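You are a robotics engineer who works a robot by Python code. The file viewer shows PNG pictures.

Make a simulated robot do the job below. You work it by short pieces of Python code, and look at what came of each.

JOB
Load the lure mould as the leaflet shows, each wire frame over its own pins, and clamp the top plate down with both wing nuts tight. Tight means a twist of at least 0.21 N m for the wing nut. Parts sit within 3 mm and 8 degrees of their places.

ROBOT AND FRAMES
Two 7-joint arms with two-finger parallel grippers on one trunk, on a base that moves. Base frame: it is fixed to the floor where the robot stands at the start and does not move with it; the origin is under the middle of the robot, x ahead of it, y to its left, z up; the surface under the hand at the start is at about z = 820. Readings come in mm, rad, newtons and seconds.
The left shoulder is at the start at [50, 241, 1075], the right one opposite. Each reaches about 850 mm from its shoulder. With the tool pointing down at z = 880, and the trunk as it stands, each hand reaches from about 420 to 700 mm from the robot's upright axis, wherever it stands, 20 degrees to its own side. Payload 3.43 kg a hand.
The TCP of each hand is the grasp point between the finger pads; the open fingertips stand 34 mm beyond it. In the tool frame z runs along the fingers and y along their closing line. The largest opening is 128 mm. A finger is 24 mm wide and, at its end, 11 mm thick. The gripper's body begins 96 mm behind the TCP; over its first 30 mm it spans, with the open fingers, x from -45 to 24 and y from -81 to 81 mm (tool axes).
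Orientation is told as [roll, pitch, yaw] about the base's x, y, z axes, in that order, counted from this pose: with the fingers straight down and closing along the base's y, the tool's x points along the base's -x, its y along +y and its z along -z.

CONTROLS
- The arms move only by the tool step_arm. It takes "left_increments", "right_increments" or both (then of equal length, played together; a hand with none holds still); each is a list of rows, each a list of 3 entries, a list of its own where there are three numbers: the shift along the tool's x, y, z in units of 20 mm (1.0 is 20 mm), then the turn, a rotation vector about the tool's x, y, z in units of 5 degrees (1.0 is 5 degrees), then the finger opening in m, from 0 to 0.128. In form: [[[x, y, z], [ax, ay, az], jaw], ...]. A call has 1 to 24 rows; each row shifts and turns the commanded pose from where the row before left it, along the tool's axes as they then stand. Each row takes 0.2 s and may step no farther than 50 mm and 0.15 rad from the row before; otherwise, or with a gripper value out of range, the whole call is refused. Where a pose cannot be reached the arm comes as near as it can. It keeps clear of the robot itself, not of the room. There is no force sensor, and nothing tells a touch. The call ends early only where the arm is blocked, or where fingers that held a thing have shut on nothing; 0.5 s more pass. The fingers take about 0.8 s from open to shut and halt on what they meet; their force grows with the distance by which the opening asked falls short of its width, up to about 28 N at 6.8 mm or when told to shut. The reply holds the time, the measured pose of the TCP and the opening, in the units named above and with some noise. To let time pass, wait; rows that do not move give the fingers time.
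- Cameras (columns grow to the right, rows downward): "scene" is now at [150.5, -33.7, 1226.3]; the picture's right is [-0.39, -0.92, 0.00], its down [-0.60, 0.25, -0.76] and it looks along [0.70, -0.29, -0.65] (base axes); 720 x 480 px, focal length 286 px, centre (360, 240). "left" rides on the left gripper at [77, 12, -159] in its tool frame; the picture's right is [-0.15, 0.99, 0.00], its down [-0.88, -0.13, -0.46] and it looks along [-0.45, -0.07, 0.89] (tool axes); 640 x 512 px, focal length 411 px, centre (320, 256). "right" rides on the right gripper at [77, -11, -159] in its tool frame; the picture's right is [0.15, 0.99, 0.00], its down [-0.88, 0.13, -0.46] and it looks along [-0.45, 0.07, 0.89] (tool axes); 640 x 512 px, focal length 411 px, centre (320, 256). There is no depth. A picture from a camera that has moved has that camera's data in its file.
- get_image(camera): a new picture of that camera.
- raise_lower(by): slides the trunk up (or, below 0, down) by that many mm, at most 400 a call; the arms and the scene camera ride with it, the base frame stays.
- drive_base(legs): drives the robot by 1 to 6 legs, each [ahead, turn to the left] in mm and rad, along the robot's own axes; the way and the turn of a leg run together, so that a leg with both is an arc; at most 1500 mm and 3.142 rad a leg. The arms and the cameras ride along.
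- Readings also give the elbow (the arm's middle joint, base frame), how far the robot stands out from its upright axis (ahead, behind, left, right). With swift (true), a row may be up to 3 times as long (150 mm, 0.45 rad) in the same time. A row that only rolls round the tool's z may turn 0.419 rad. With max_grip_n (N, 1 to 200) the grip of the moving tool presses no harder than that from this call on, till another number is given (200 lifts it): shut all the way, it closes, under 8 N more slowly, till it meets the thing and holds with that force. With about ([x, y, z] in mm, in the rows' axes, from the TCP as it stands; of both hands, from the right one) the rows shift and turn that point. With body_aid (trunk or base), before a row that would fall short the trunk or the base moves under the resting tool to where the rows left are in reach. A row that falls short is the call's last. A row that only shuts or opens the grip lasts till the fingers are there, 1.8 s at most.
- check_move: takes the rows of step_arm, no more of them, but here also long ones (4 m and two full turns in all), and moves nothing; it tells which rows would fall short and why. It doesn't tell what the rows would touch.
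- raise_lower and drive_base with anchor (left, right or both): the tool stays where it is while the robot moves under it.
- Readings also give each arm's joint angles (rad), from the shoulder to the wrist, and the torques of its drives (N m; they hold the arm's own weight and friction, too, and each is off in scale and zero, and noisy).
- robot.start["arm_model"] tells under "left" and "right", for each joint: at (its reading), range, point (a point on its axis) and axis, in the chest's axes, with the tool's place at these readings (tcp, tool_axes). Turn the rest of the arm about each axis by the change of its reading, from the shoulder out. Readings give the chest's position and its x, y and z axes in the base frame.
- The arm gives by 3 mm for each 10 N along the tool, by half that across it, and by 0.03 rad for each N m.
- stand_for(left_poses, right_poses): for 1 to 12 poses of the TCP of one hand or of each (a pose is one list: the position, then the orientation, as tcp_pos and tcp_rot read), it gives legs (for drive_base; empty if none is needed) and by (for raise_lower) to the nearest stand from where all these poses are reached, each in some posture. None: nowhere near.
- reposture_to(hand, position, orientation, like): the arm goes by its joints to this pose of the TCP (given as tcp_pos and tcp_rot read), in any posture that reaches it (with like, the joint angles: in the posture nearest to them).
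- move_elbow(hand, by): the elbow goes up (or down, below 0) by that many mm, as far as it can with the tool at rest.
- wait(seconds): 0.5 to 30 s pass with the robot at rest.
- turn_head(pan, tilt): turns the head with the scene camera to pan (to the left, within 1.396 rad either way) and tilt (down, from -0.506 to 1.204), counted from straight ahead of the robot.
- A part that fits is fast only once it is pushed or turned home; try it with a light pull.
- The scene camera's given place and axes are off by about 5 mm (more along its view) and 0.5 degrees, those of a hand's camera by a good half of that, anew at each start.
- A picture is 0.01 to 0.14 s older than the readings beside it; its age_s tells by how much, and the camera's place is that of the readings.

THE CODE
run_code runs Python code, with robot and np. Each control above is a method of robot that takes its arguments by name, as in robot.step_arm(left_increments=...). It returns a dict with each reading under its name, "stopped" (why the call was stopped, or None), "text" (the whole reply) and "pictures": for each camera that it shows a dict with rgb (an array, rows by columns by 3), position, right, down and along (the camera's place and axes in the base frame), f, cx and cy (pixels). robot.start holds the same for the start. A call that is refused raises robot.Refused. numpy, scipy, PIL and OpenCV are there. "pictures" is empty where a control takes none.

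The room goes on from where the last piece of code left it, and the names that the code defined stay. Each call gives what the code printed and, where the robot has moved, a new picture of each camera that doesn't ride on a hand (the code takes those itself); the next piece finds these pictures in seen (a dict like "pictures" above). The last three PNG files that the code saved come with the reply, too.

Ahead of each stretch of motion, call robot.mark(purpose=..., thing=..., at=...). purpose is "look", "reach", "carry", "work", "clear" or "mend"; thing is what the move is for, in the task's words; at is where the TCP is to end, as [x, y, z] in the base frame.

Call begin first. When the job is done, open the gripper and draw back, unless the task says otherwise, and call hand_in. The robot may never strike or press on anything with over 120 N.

Request:
begin()

```text
The code runs in /workdir/runs/start0.
clock: 0.0
left_tcp_pos: [371.2, -33.7, 1156.2]
left_tcp_rot: [0.001, 0.0, 0.002]
left_opening: 127.8
left_joint angles: [2.374, 0.035, -1.604, 1.183, -0.808, 1.848, -1.894]
left_joint torques: [11.34, 3.93, 3.62, -3.63, -0.04, 0.02, -0.03]
left_elbow: [265.9, 230.6, 1293.0]
right_tcp_pos: [319.1, -395.5, 1118.6]
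right_tcp_rot: [0.002, 0.001, -0.001]
right_opening: 127.9
right_joint angles: [-0.017, 2.068, 0.59, 1.765, -0.923, 1.953, -2.658]
right_joint torques: [6.76, 7.99, 4.51, -2.96, 0.06, -0.07, 0.0]
right_elbow: [66.9, -507.0, 1232.1]
trunk travel left (down, up): [-246.0, 155.0]
robot x, y, heading: [1.7, -3.1, 0.0]
stands out: [416.0, 280.0, 296.0, 579.0]
chest position: [0.8, 0.8, 1074.3]
chest axes: [[1.0, 0.0, 0.0], [0.0, 1.0, 0.0], [0.0, 0.0, 1.0]]
head pan, tilt: [-0.396, 0.709]
at 0 s; pictures: scene
```

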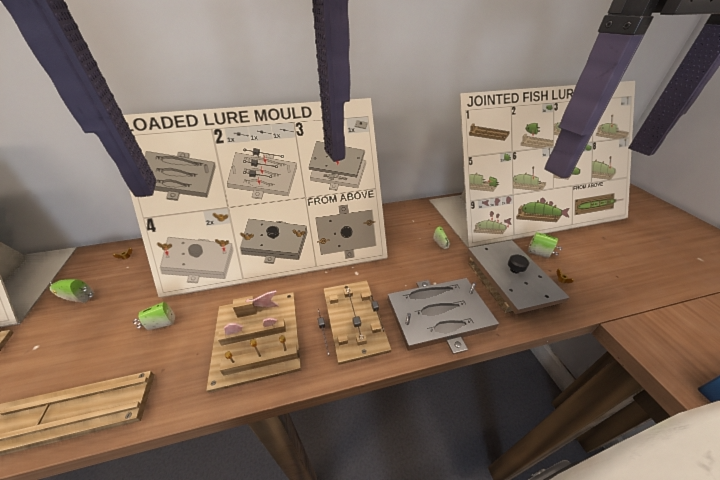

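```python
from PIL import Image
import json
print(robot.start.keys())
print(robot.start['arm_model'])
P={}
for c in ['scene','left','right']:
    r=robot.get_image(camera=c)
    p=r['pictures'][c]; P[c]=p
    print(c,{k:v for k,v in p.items() if k!='rgb'})
    im=Image.fromarray(p['rgb'])
    im.resize((im.width*2,im.height*2),Image.LANCZOS).save(c+'.png')
print(r['text'])
```

```text
dict_keys(['stopped', 'text', 'clock', 'left_tcp_pos', 'left_tcp_rot', 'left_opening', 'left_joint angles', 'left_joint torques', 'left_elbow', 'right_tcp_pos', 'right_tcp_rot', 'right_opening', 'right_joint angles', 'right_joint torques', 'right_elbow', 'trunk travel left (down, up)', 'robot x, y, heading', 'stands out', 'chest position', 'chest axes', 'head pan, tilt', 'pictures', 'arm_model'])
{'left': {'at': [2.37295, 0.03508, -1.60343, 1.18351, -0.80861, 1.84761, -1.89438], 'range': [[-1.15192, 2.96706], [-0.40143, 2.56563], [-2.56563, 2.56563], [0.03491, 2.51327], [-2.86234, 2.86234], [-2.00713, 2.00713], [-3.00197, 3.00197]], 'point': [[50.0, 176.7, 0.0], [50.0, 241.1, 0.0], [114.6, 244.4, 66.8], [266.3, 232.1, 222.7], [308.3, 152.8, 262.3], [370.9, -33.2, 318.2], [370.9, -33.2, 263.2]], 'axis': [[0.0, -1.0, 0.0], [-0.7188, 0.0, 0.6952], [-0.6948, -0.0352, -0.7184], [0.7176, 0.0325, -0.6957], [-0.3067, 0.9116, -0.2738], [0.9478, 0.3189, 0.0], [-0.0002, 0.0004, 1.0]], 'slides': [False, False, False, False, False, False, False], 'tcp': [370.9, -33.3, 82.2], 'tool_axes': [[-1.0, -0.0009, -0.0002], [-0.0009, 1.0, -0.0004], [0.0002, -0.0004, -1.0]]}, 'right': {'at': [-0.01763, 2.06839, 0.59044, 1.76488, -0.92276, 1.95337, -2.65866], 'range': [[-1.15192, 2.96706], [-0.40143, 2.56563], [-2.56563, 2.56563], [0.03491, 2.51327], [-2.86234, 2.86234], [-2.00713, 2.00713], [-3.00197, 3.00197]],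 'point': [[50.0, -176.8, 0.0], [50.0, -241.2, 0.0], [50.8, -322.9, 44.4], [69.4, -508.3, 157.4], [151.7, -483.2, 204.5], [319.4, -395.4, 280.7], [319.4, -395.4, 225.7]], 'axis': [[0.0, -1.0, 0.0], [-0.9998, 0.0, 0.0177], [0.0084, -0.8788, 0.4772], [-0.5437, 0.3965, 0.7397], [0.8219, 0.4301, 0.3735], [-0.4638, 0.8859, 0.0002], [0.0001, 0.0003, -1.0]], 'slides': [False, False, False, False, False, False, False], 'tcp': [319.4, -395.4, 44.7], 'tool_axes': [[-1.0, 0.0006, -0.0001], [0.0006, 1.0, 0.0003], [0.0001, 0.0003, -1.0]]}}
scene {'position': array([ 150.5,  -33.7, 1226.3]), 'right': array([-0.3862, -0.9224,  0.    ]), 'down': array([-0.6005,  0.2514, -0.7591]), 'along': array([ 0.7002, -0.2931, -0.651 ]), 'f': 286.1, 'cx': 360.0, 'cy': 240.0, 'age_s': 0.041}
left {'position': array([ 292.9,  -21.4, 1315.6]), 'right': array([ 1.453e-01,  9.894e-01, -8.000e-04]), 'down': array([ 0.8802, -0.1288,  0.4569]), 'along': array([ 0.4519, -0.0671, -0.8895]), 'f': 411.0, 'cx': 320.0, 'cy': 256.0, 'age_s': 0.027}
right {'position': array([ 242.5, -406. , 1278.8]), 'right': array([-0.1441,  0.9896, -0.    ]), 'down': array([0.8811, 0.1283, 0.4551]), 'along': array([ 0.4504,  0.0655, -0.8904]), 'f': 411.0, 'cx': 320.0, 'cy': 256.0, 'age_s': 0.045}
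taken
at 0 s; pictures: scene.png, left.png, right.png
```

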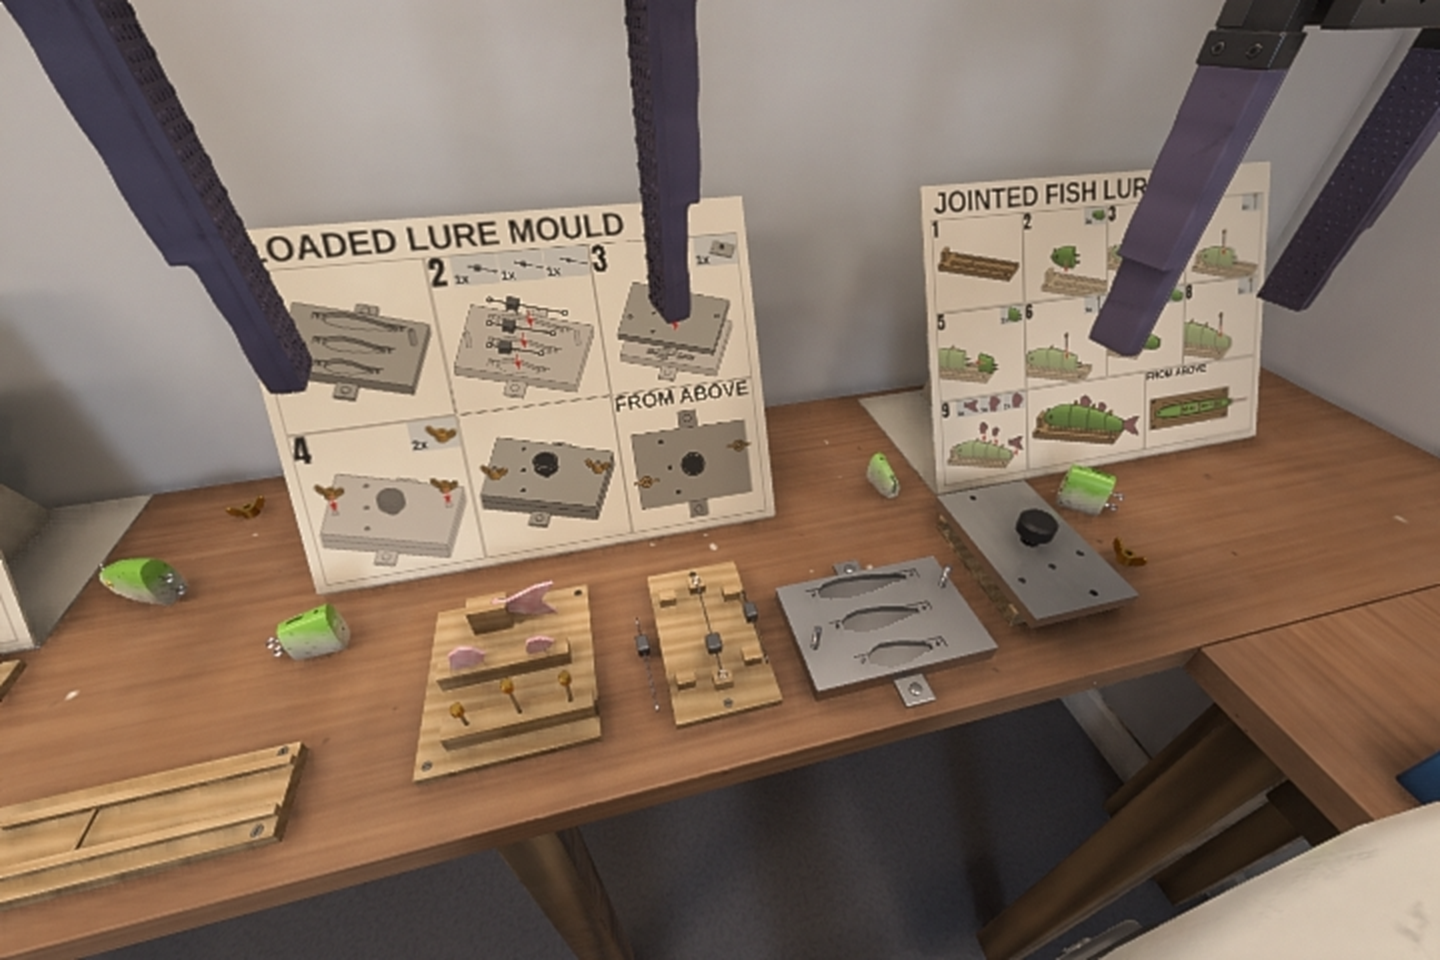

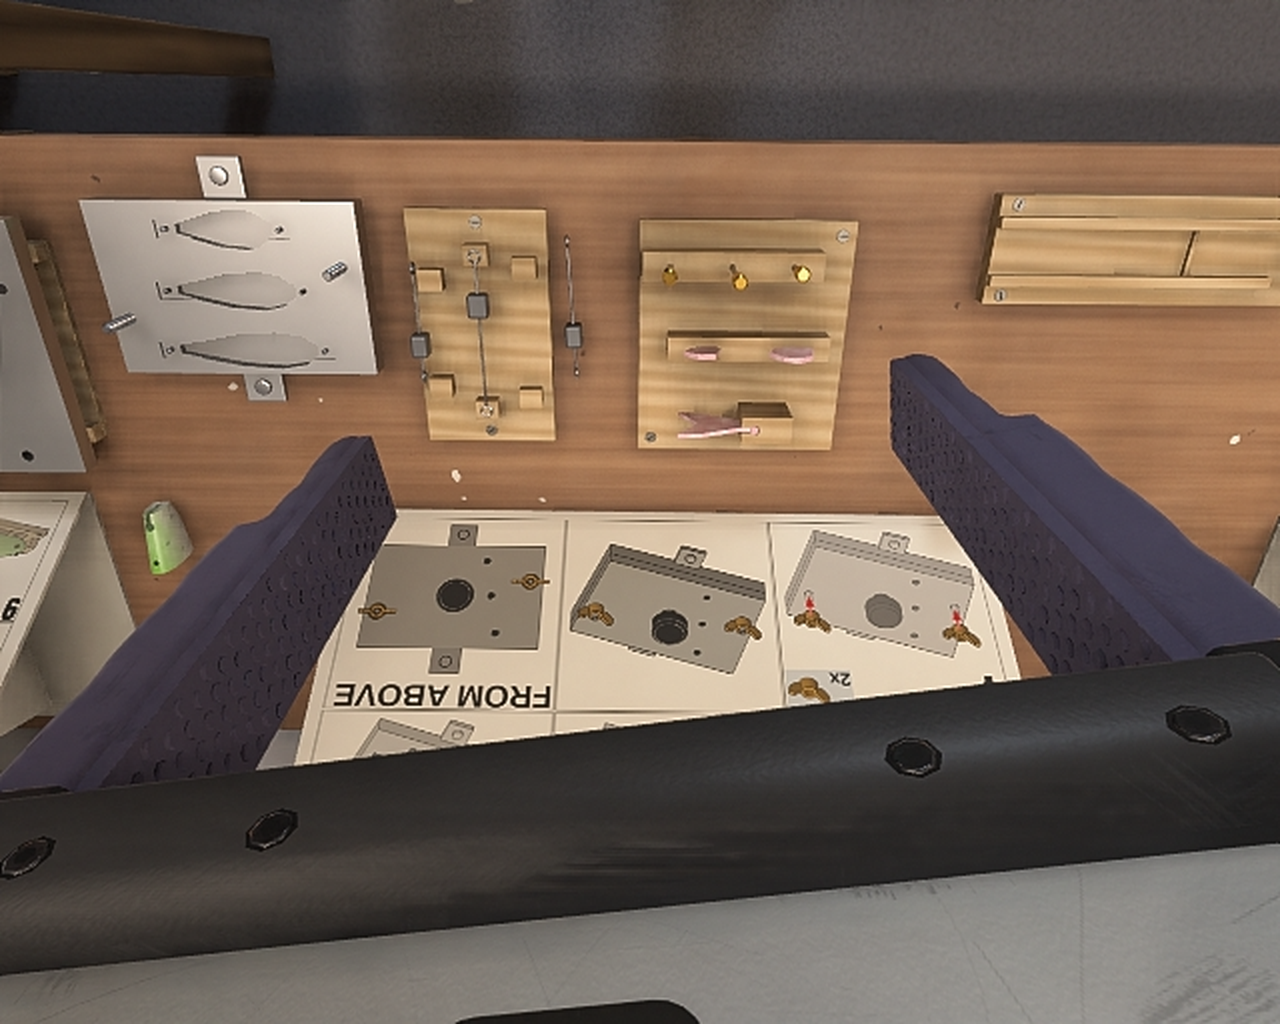

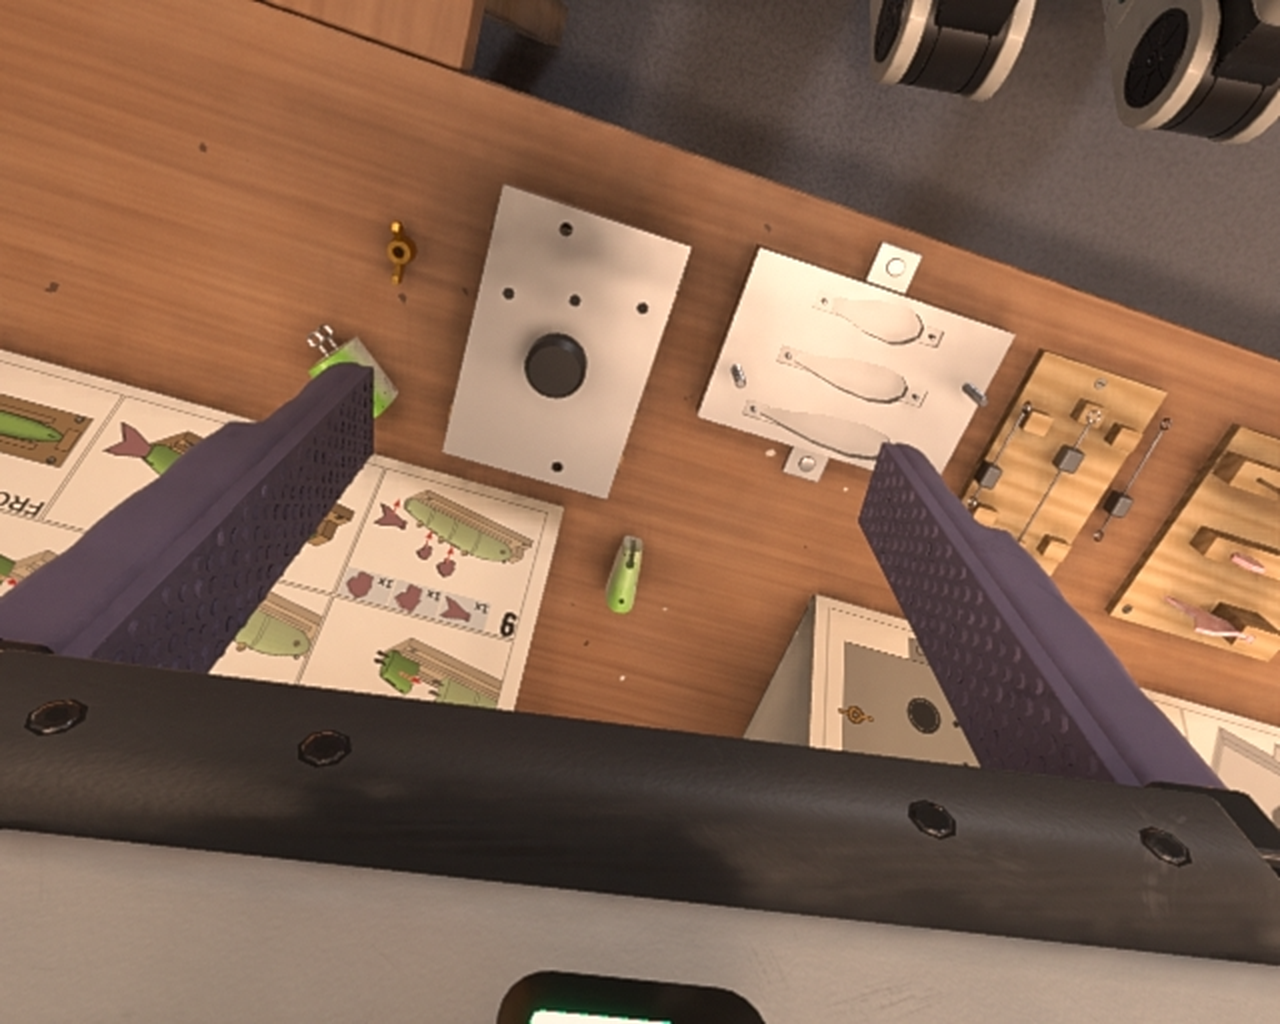

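```python
import cv2
def snap(c,n=6):
    acc=None
    for i in range(n):
        r=robot.get_image(camera=c); p=r['pictures'][c]
        a=p['rgb'].astype(np.float32)
        acc=a if acc is None else acc+a
    p=dict(p); p['rgb']=(acc/n)
    return p
def crop(p,x0,y0,x1,y1,s,name,rot=False,grid=False,gain=1.0):
    a=p['rgb'].astype(np.float32)
    M=np.array([[s,0,-(x0-0.5)*s-0.5],[0,s,-(y0-0.5)*s-0.5]],float)
    b=cv2.warpAffine(a,M,(int((x1-x0)*s),int((y1-y0)*s)),flags=cv2.INTER_CUBIC)
    b=np.clip(b*gain,0,255).astype(np.uint8)
    if rot: b=b[::-1,::-1]
    Image.fromarray(b).save(name)
    return b
S0=snap('scene');L0=snap('left');R0=snap('right')
crop(S0,120,90,400,300,5,'a.png')
crop(L0,30,60,310,240,5,'b.png')
crop(R0,340,110,600,300,5,'c.png')
```

```text
at 0 s; pictures: a.png, b.png, c.png
```

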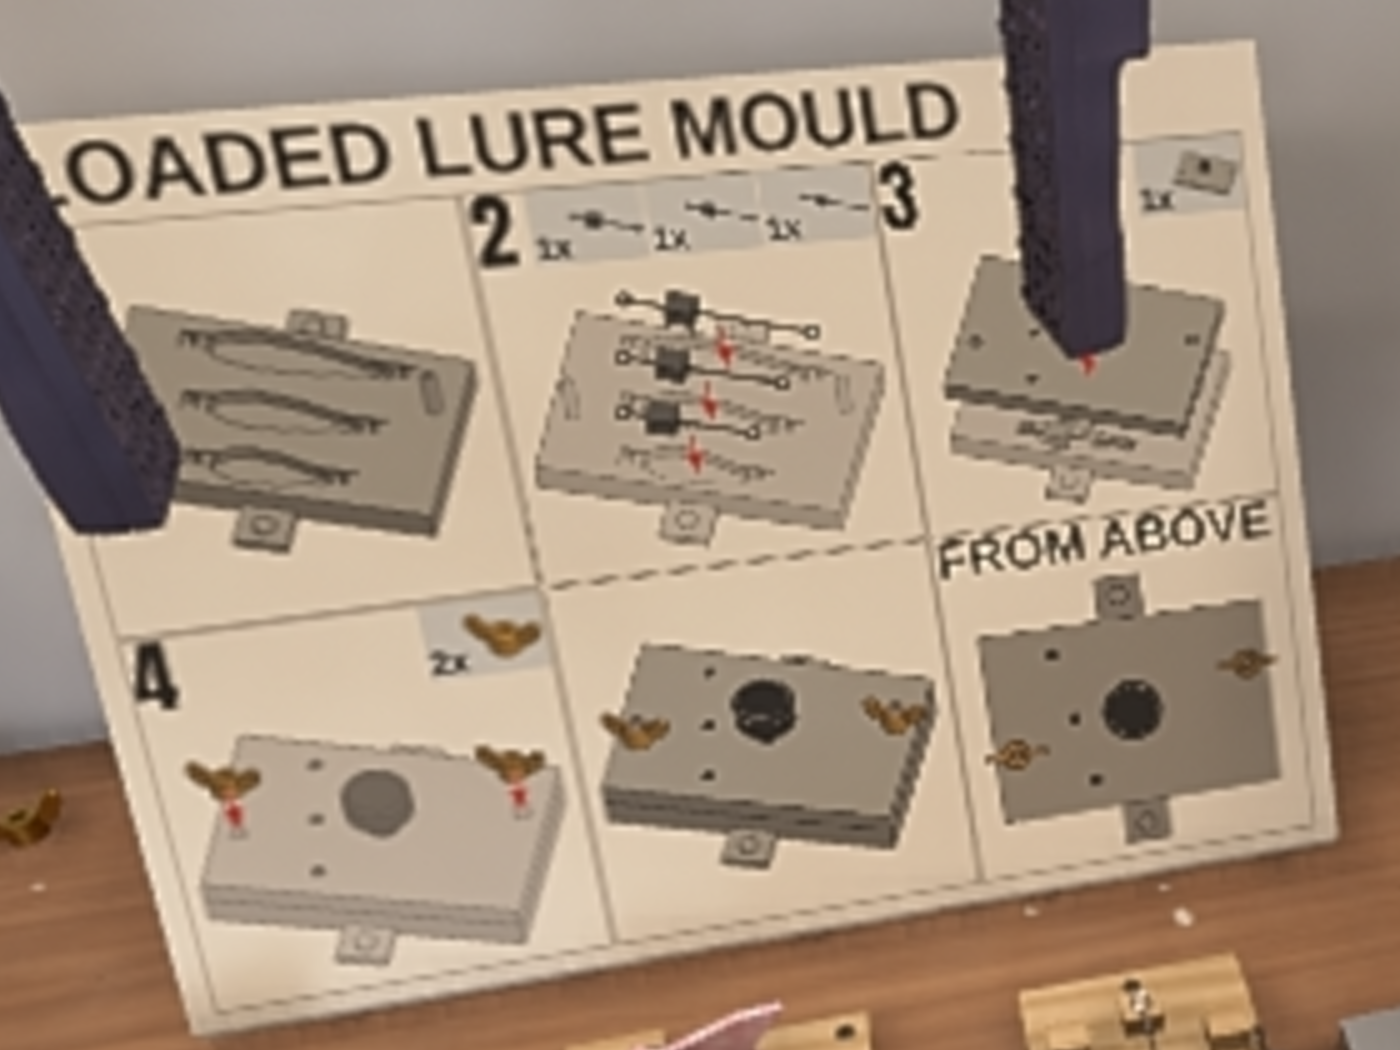

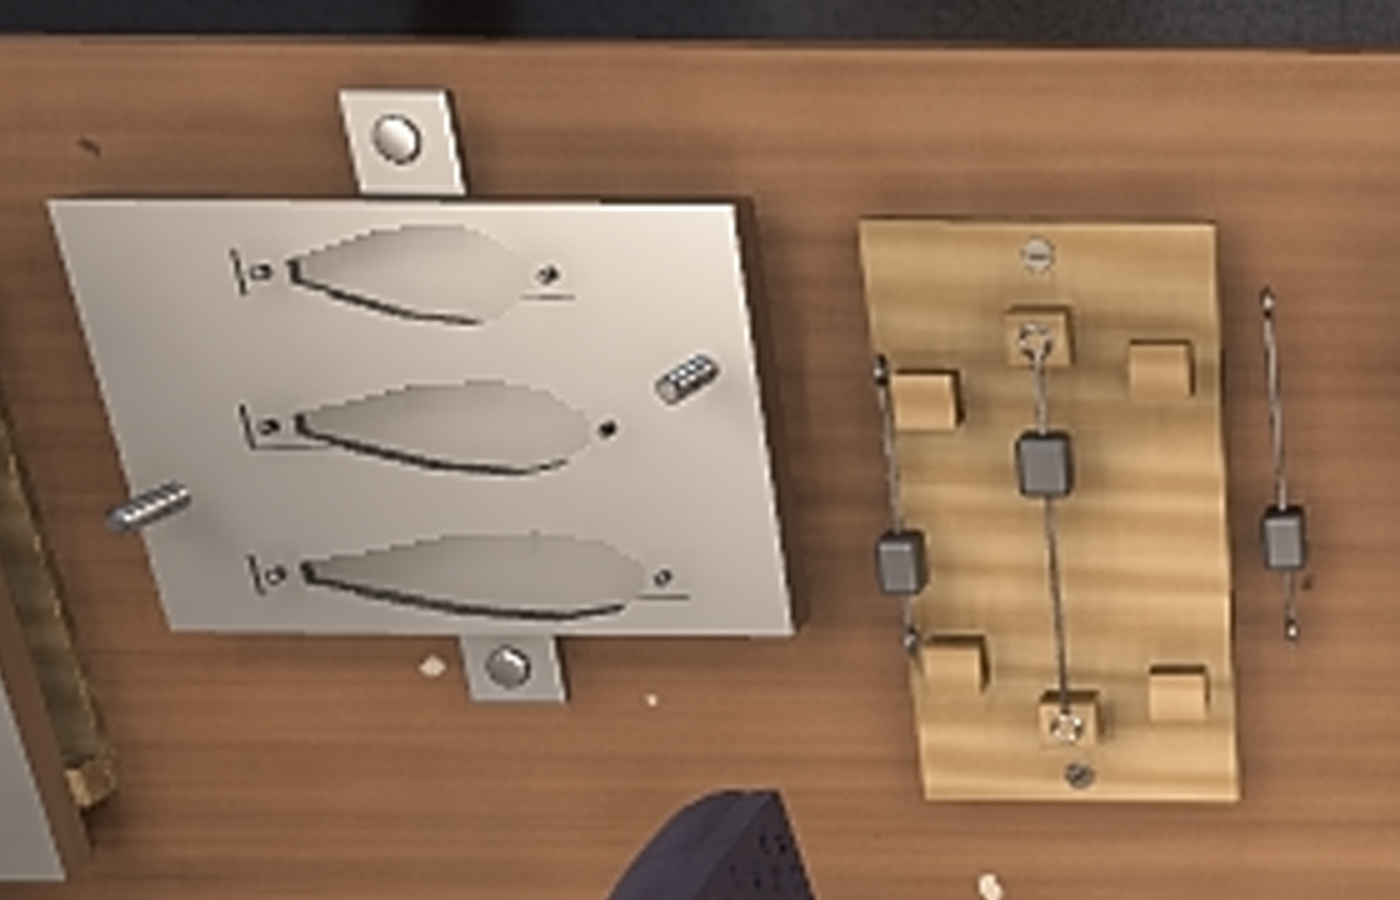

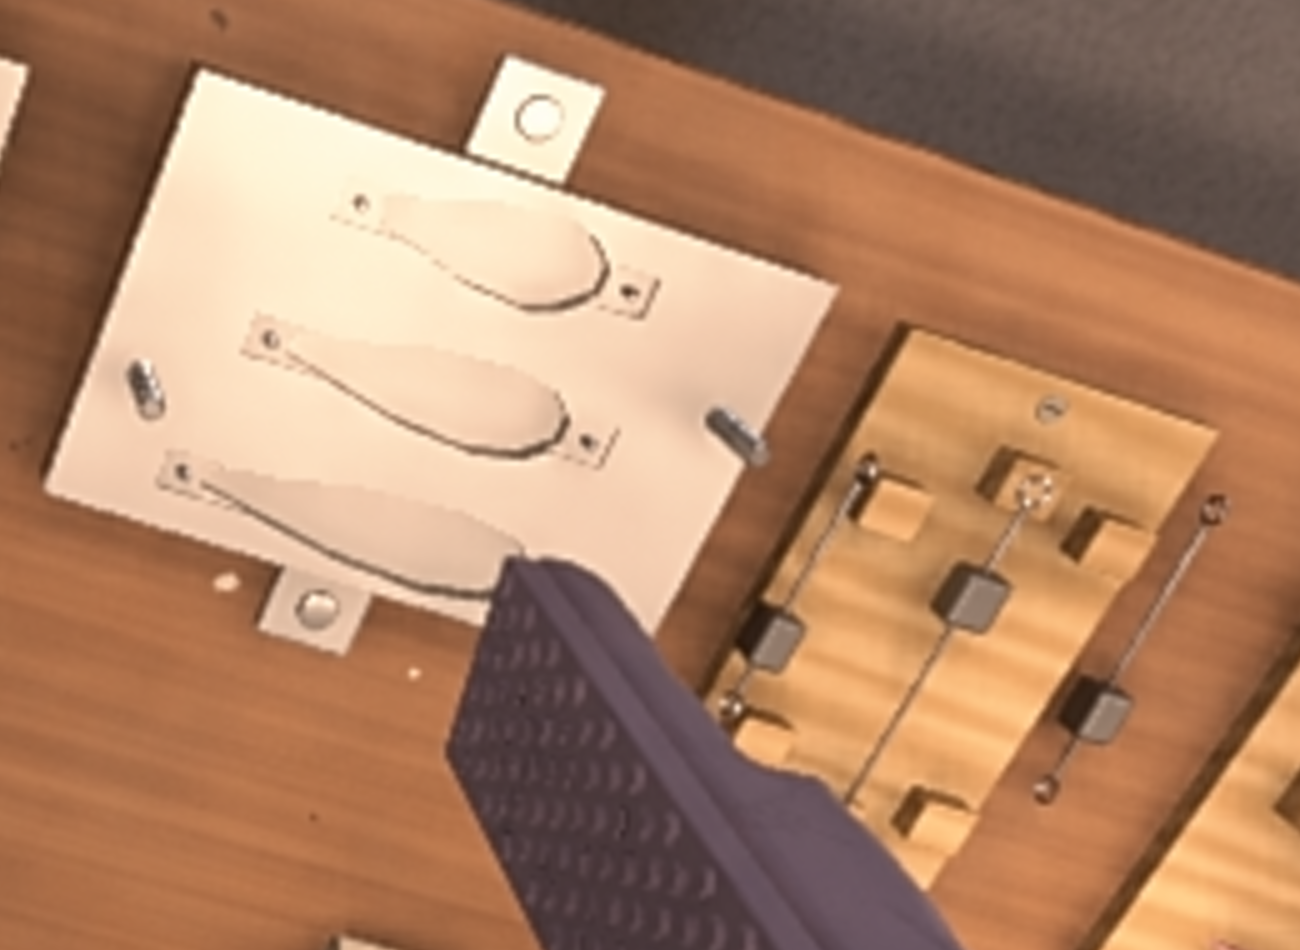

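```python
crop(S0,305,270,405,370,12,'a.png')
crop(L0,195,100,305,225,10,'b.png')
crop(R0,475,180,595,290,10,'c.png')
```

```text
at 0 s; pictures: a.png, b.png, c.png
```

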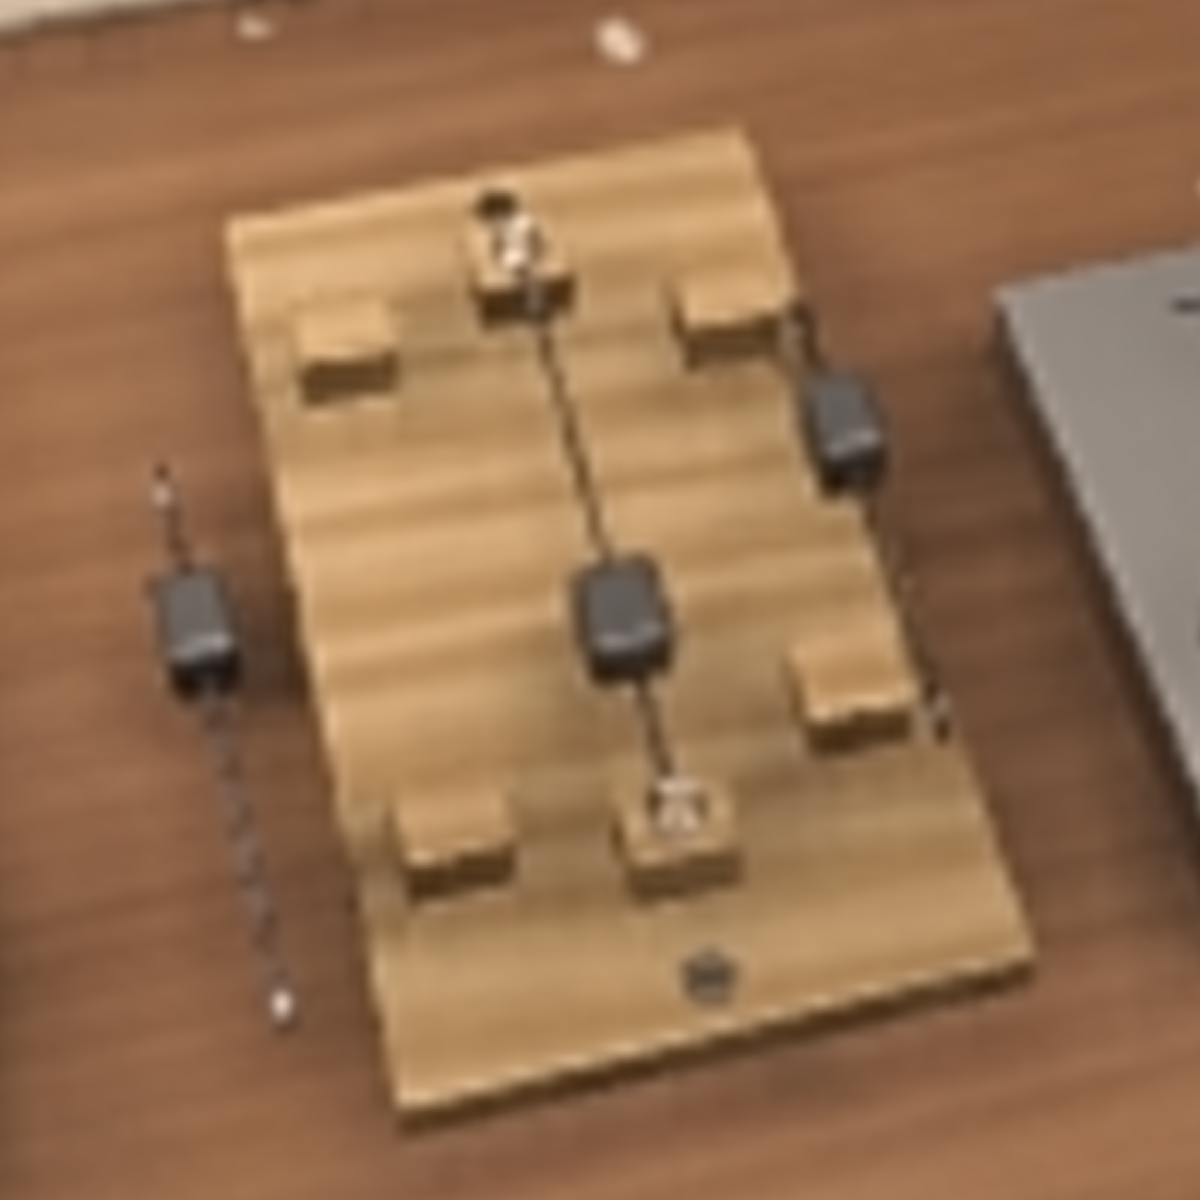

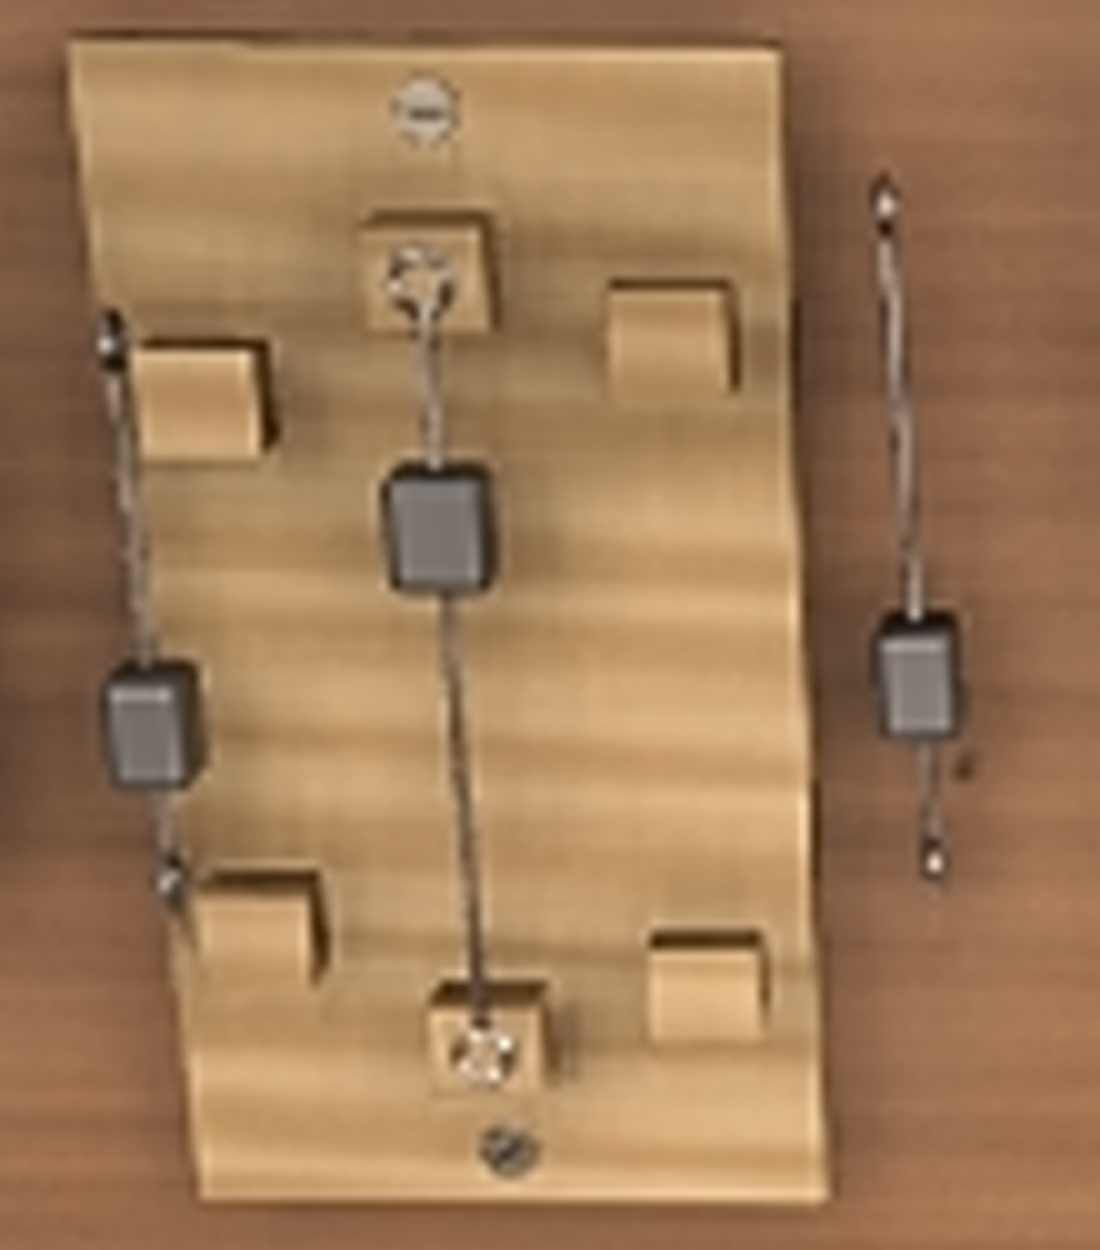

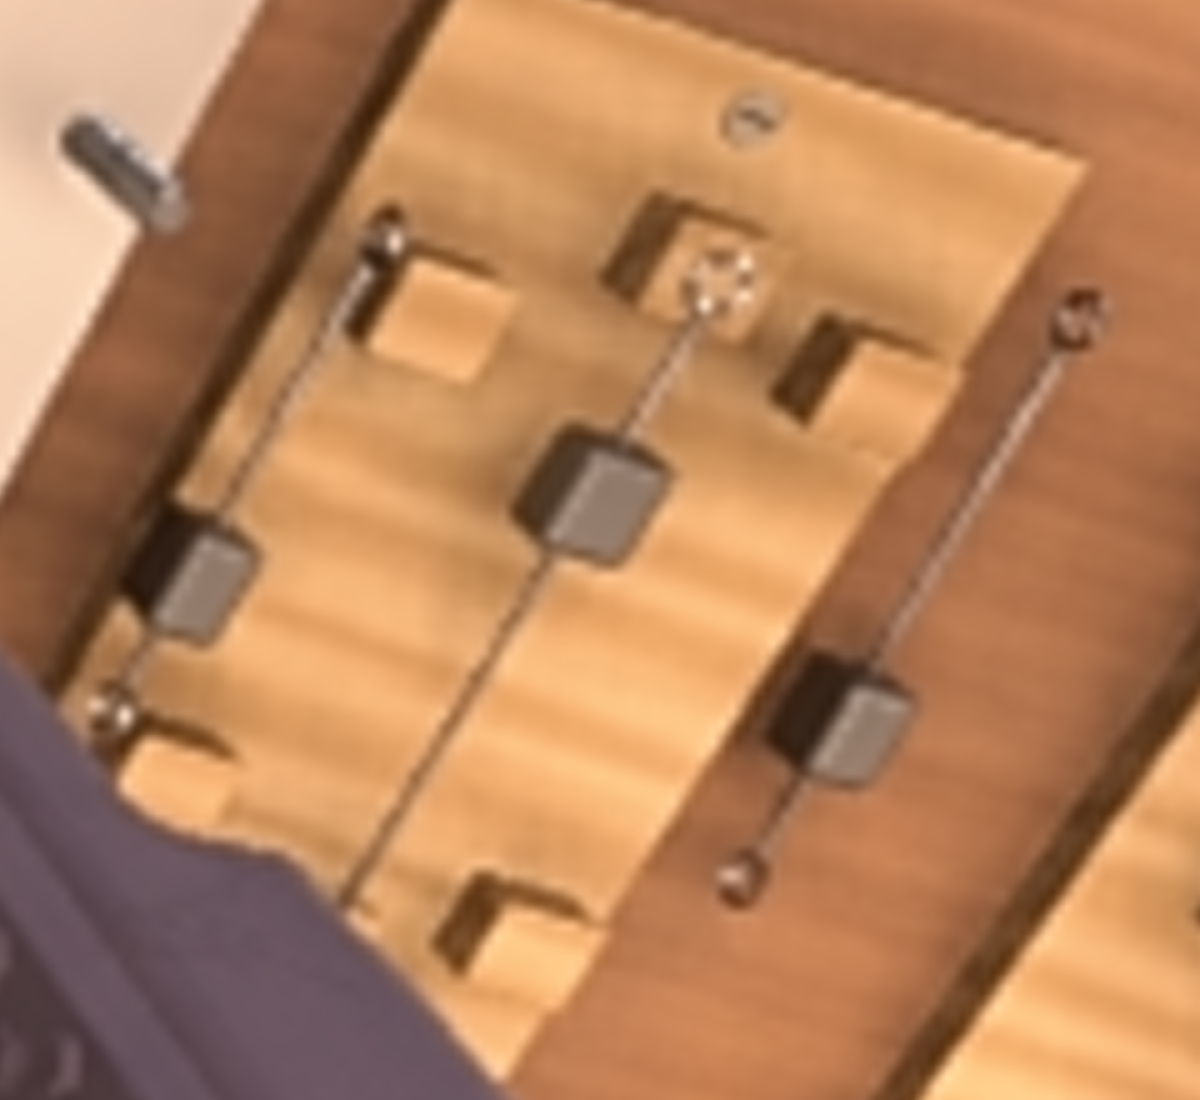

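```python
np.set_printoptions(precision=2,suppress=True,linewidth=150)
def ray(p,u,v):
    d=p['along']+p['right']*(u-p['cx'])/p['f']+p['down']*(v-p['cy'])/p['f']
    return np.array(p['position'],float),d/np.linalg.norm(d)
def proj(p,X):
    d=np.array(X,float)-p['position']
    z=d@p['along']
    return np.stack([p['cx']+p['f']*(d@p['right'])/z,p['cy']+p['f']*(d@p['down'])/z],-1)
def tri(obs):
    A=np.zeros((3,3));b=np.zeros(3)
    for p,uv in obs:
        o,d=ray(p,*uv);M=np.eye(3)-np.outer(d,d);A+=M;b+=M@o
    X=np.linalg.solve(A,b)
    return X,[np.round(proj(p,X)-uv,1) for p,uv in obs]
def onz(p,uv,z):
    o,d=ray(p,*uv);return o+d*(z-o[2])/d[2]
s=lambda u,v:(S0,np.array([305+u/12,270+v/12]))
l=lambda u,v:(L0,np.array([195+u/10,100+v/10]))
rr=lambda u,v:(R0,np.array([475+u/10,180+v/10]))
l5=lambda u,v:(L0,np.array([30+u/5,60+v/5]))
r5=lambda u,v:(R0,np.array([340+u/5,110+v/5]))
F={'screw_near':[s(709,977),l(425,111),rr(752,119)],
'screw_far':[s(496,205),l(508,1152)],
'rack_nl':[s(397,1110),l(780,52),rr(1089,162)],
'L_eye_near':[s(678,806),l(421,280),rr(720,280)],
'L_eye_far':[s(516,243),l(483,1055)],
'L_wt_top':[s(622,605),l(436,532),rr(608,505)],
'M_eye_near':[s(281,1007),l(885,205),rr(1079,318)],
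'M_eye_far':[s(162,490),l(933,863),rr(740,880)],
'M_wt_top':[s(195,612),l(917,685),rr(862,730)],
'S_eye_near':[s(936,712),l(111,343),rr(386,240)],
'S_eye_far':[s(797,325),l(172,882),rr(112,712)],
'S_wt_top':[s(846,412),l(143,735),rr(208,585)],
'pinS_r':[l5(261,272),r5(361,204)],'pinS_l':[l5(547,274),r5(629,292)],
'pinM_r':[l5(268,427),r5(270,340)],'pinM_l':[l5(608,429),r5(589,442)],
'pinL_r':[l5(276,575),r5(182,472)],
'mould_nr':[l5(48,202),r5(198,68)],'mould_nl':[l5(734,206),r5(838,288)],'mould_fr':[l5(171,630),r5(46,490)],
'stud_l_base':[l5(703,370),r5(720,420)],'stud_l_top':[l5(670,390),r5(756,452)],
'stud_r_base':[l5(178,494),r5(141,374)],'stud_r_top':[l5(120,519),r5(152,404)],
}
for k,o in F.items():
    X,e=tri(o);print(k,X,e)
crop(S0,380,230,590,360,7,'a.png')
crop(R0,150,80,360,260,6,'b.png')
crop(S0,40,220,200,340,8,'c.png')
```

```text
screw_near [ 347.98 -123.33  824.64] [array([ 0.2, -1.4]), array([1.4, 2.1]), array([ 0.9, -3.6])]
screw_far [ 469.71 -141.89  826.92] [array([ 0.6, -0.3]), array([ 1. , -0.2])]
rack_nl [347.55 -82.19 823.64] [array([ 0.3, -1.6]), array([1.3, 2. ]), array([ 0.9, -3.6])]
L_eye_near [ 364.49 -126.09  835.59] [array([ 0.2, -1.1]), array([1.1, 2.1]), array([ 0.9, -3.2])]
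L_eye_far [ 452.53 -138.98  838.78] [array([ 0.7, -0.3]), array([ 1.1, -0.2])]
L_wt_top [ 391.96 -130.15  838.86] [array([ 0.4, -1. ]), array([1.3, 2.1]), array([ 0.8, -3. ])]
M_eye_near [366.24 -73.67 821.75] [array([ 0.4, -1.5]), array([1.4, 2.2]), array([ 1. , -3.6])]
M_eye_far [445.2  -82.39 820.68] [array([ 0.8, -0.8]), array([1.4, 2.2]), array([ 0.9, -2.8])]
M_wt_top [420.83 -79.84 826.21] [array([ 0.6, -0.9]), array([1.2, 1.9]), array([ 0.7, -2.7])]
S_eye_near [ 366.5  -163.48  831.56] [array([ 0.3, -1.3]), array([1.5, 1.8]), array([ 0.7, -3.2])]
S_eye_far [ 430.54 -173.78  830.01] [array([ 0.7, -0.8]), array([1.6, 1.7]), array([ 0.6, -2.4])]
S_wt_top [ 410.42 -171.11  835.77] [array([ 0.3, -0.8]), array([1.1, 1.5]), array([ 0.5, -2.4])]
pinS_r [ 324.67 -294.04  837.19] [array([0.3, 2.1]), array([ 0.7, -2.1])]
pinS_l [ 334.63 -231.47  836.65] [array([0.3, 2.4]), array([ 0.9, -2.3])]
pinM_r [ 356.98 -306.55  836.79] [array([0.2, 1.7]), array([ 0.6, -1.7])]
pinM_l [ 369.42 -229.71  835.78] [array([0.1, 2.1]), array([ 0.8, -2. ])]
pinL_r [ 390.3  -319.28  835.99] [array([0.1, 1.4]), array([ 0.4, -1.4])]
mould_nr [ 303.14 -334.34  836.79] [array([0.3, 1.4]), array([ 0.4, -1.4])]
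mould_nl [ 327.19 -186.22  835.71] [array([0.2, 2.6]), array([ 1.1, -2.5])]
mould_fr [ 399.05 -349.24  836.8 ] [array([0. , 1.1]), array([ 0.3, -1.1])]
stud_l_base [ 359.55 -203.07  837.87] [array([0.2, 2.2]), array([ 0.9, -2.1])]
stud_l_top [ 359.54 -203.19  859.7 ] [array([0.2, 2.2]), array([ 0.8, -2. ])]
stud_r_base [ 368.49 -333.24  837.48] [array([0.1, 1.6]), array([ 0.5, -1.6])]
stud_r_top [ 368.15 -333.45  860.44] [array([0.1, 1.4]), array([ 0.5, -1.5])]
at 0 s; pictures: a.png, b.png, c.png
```

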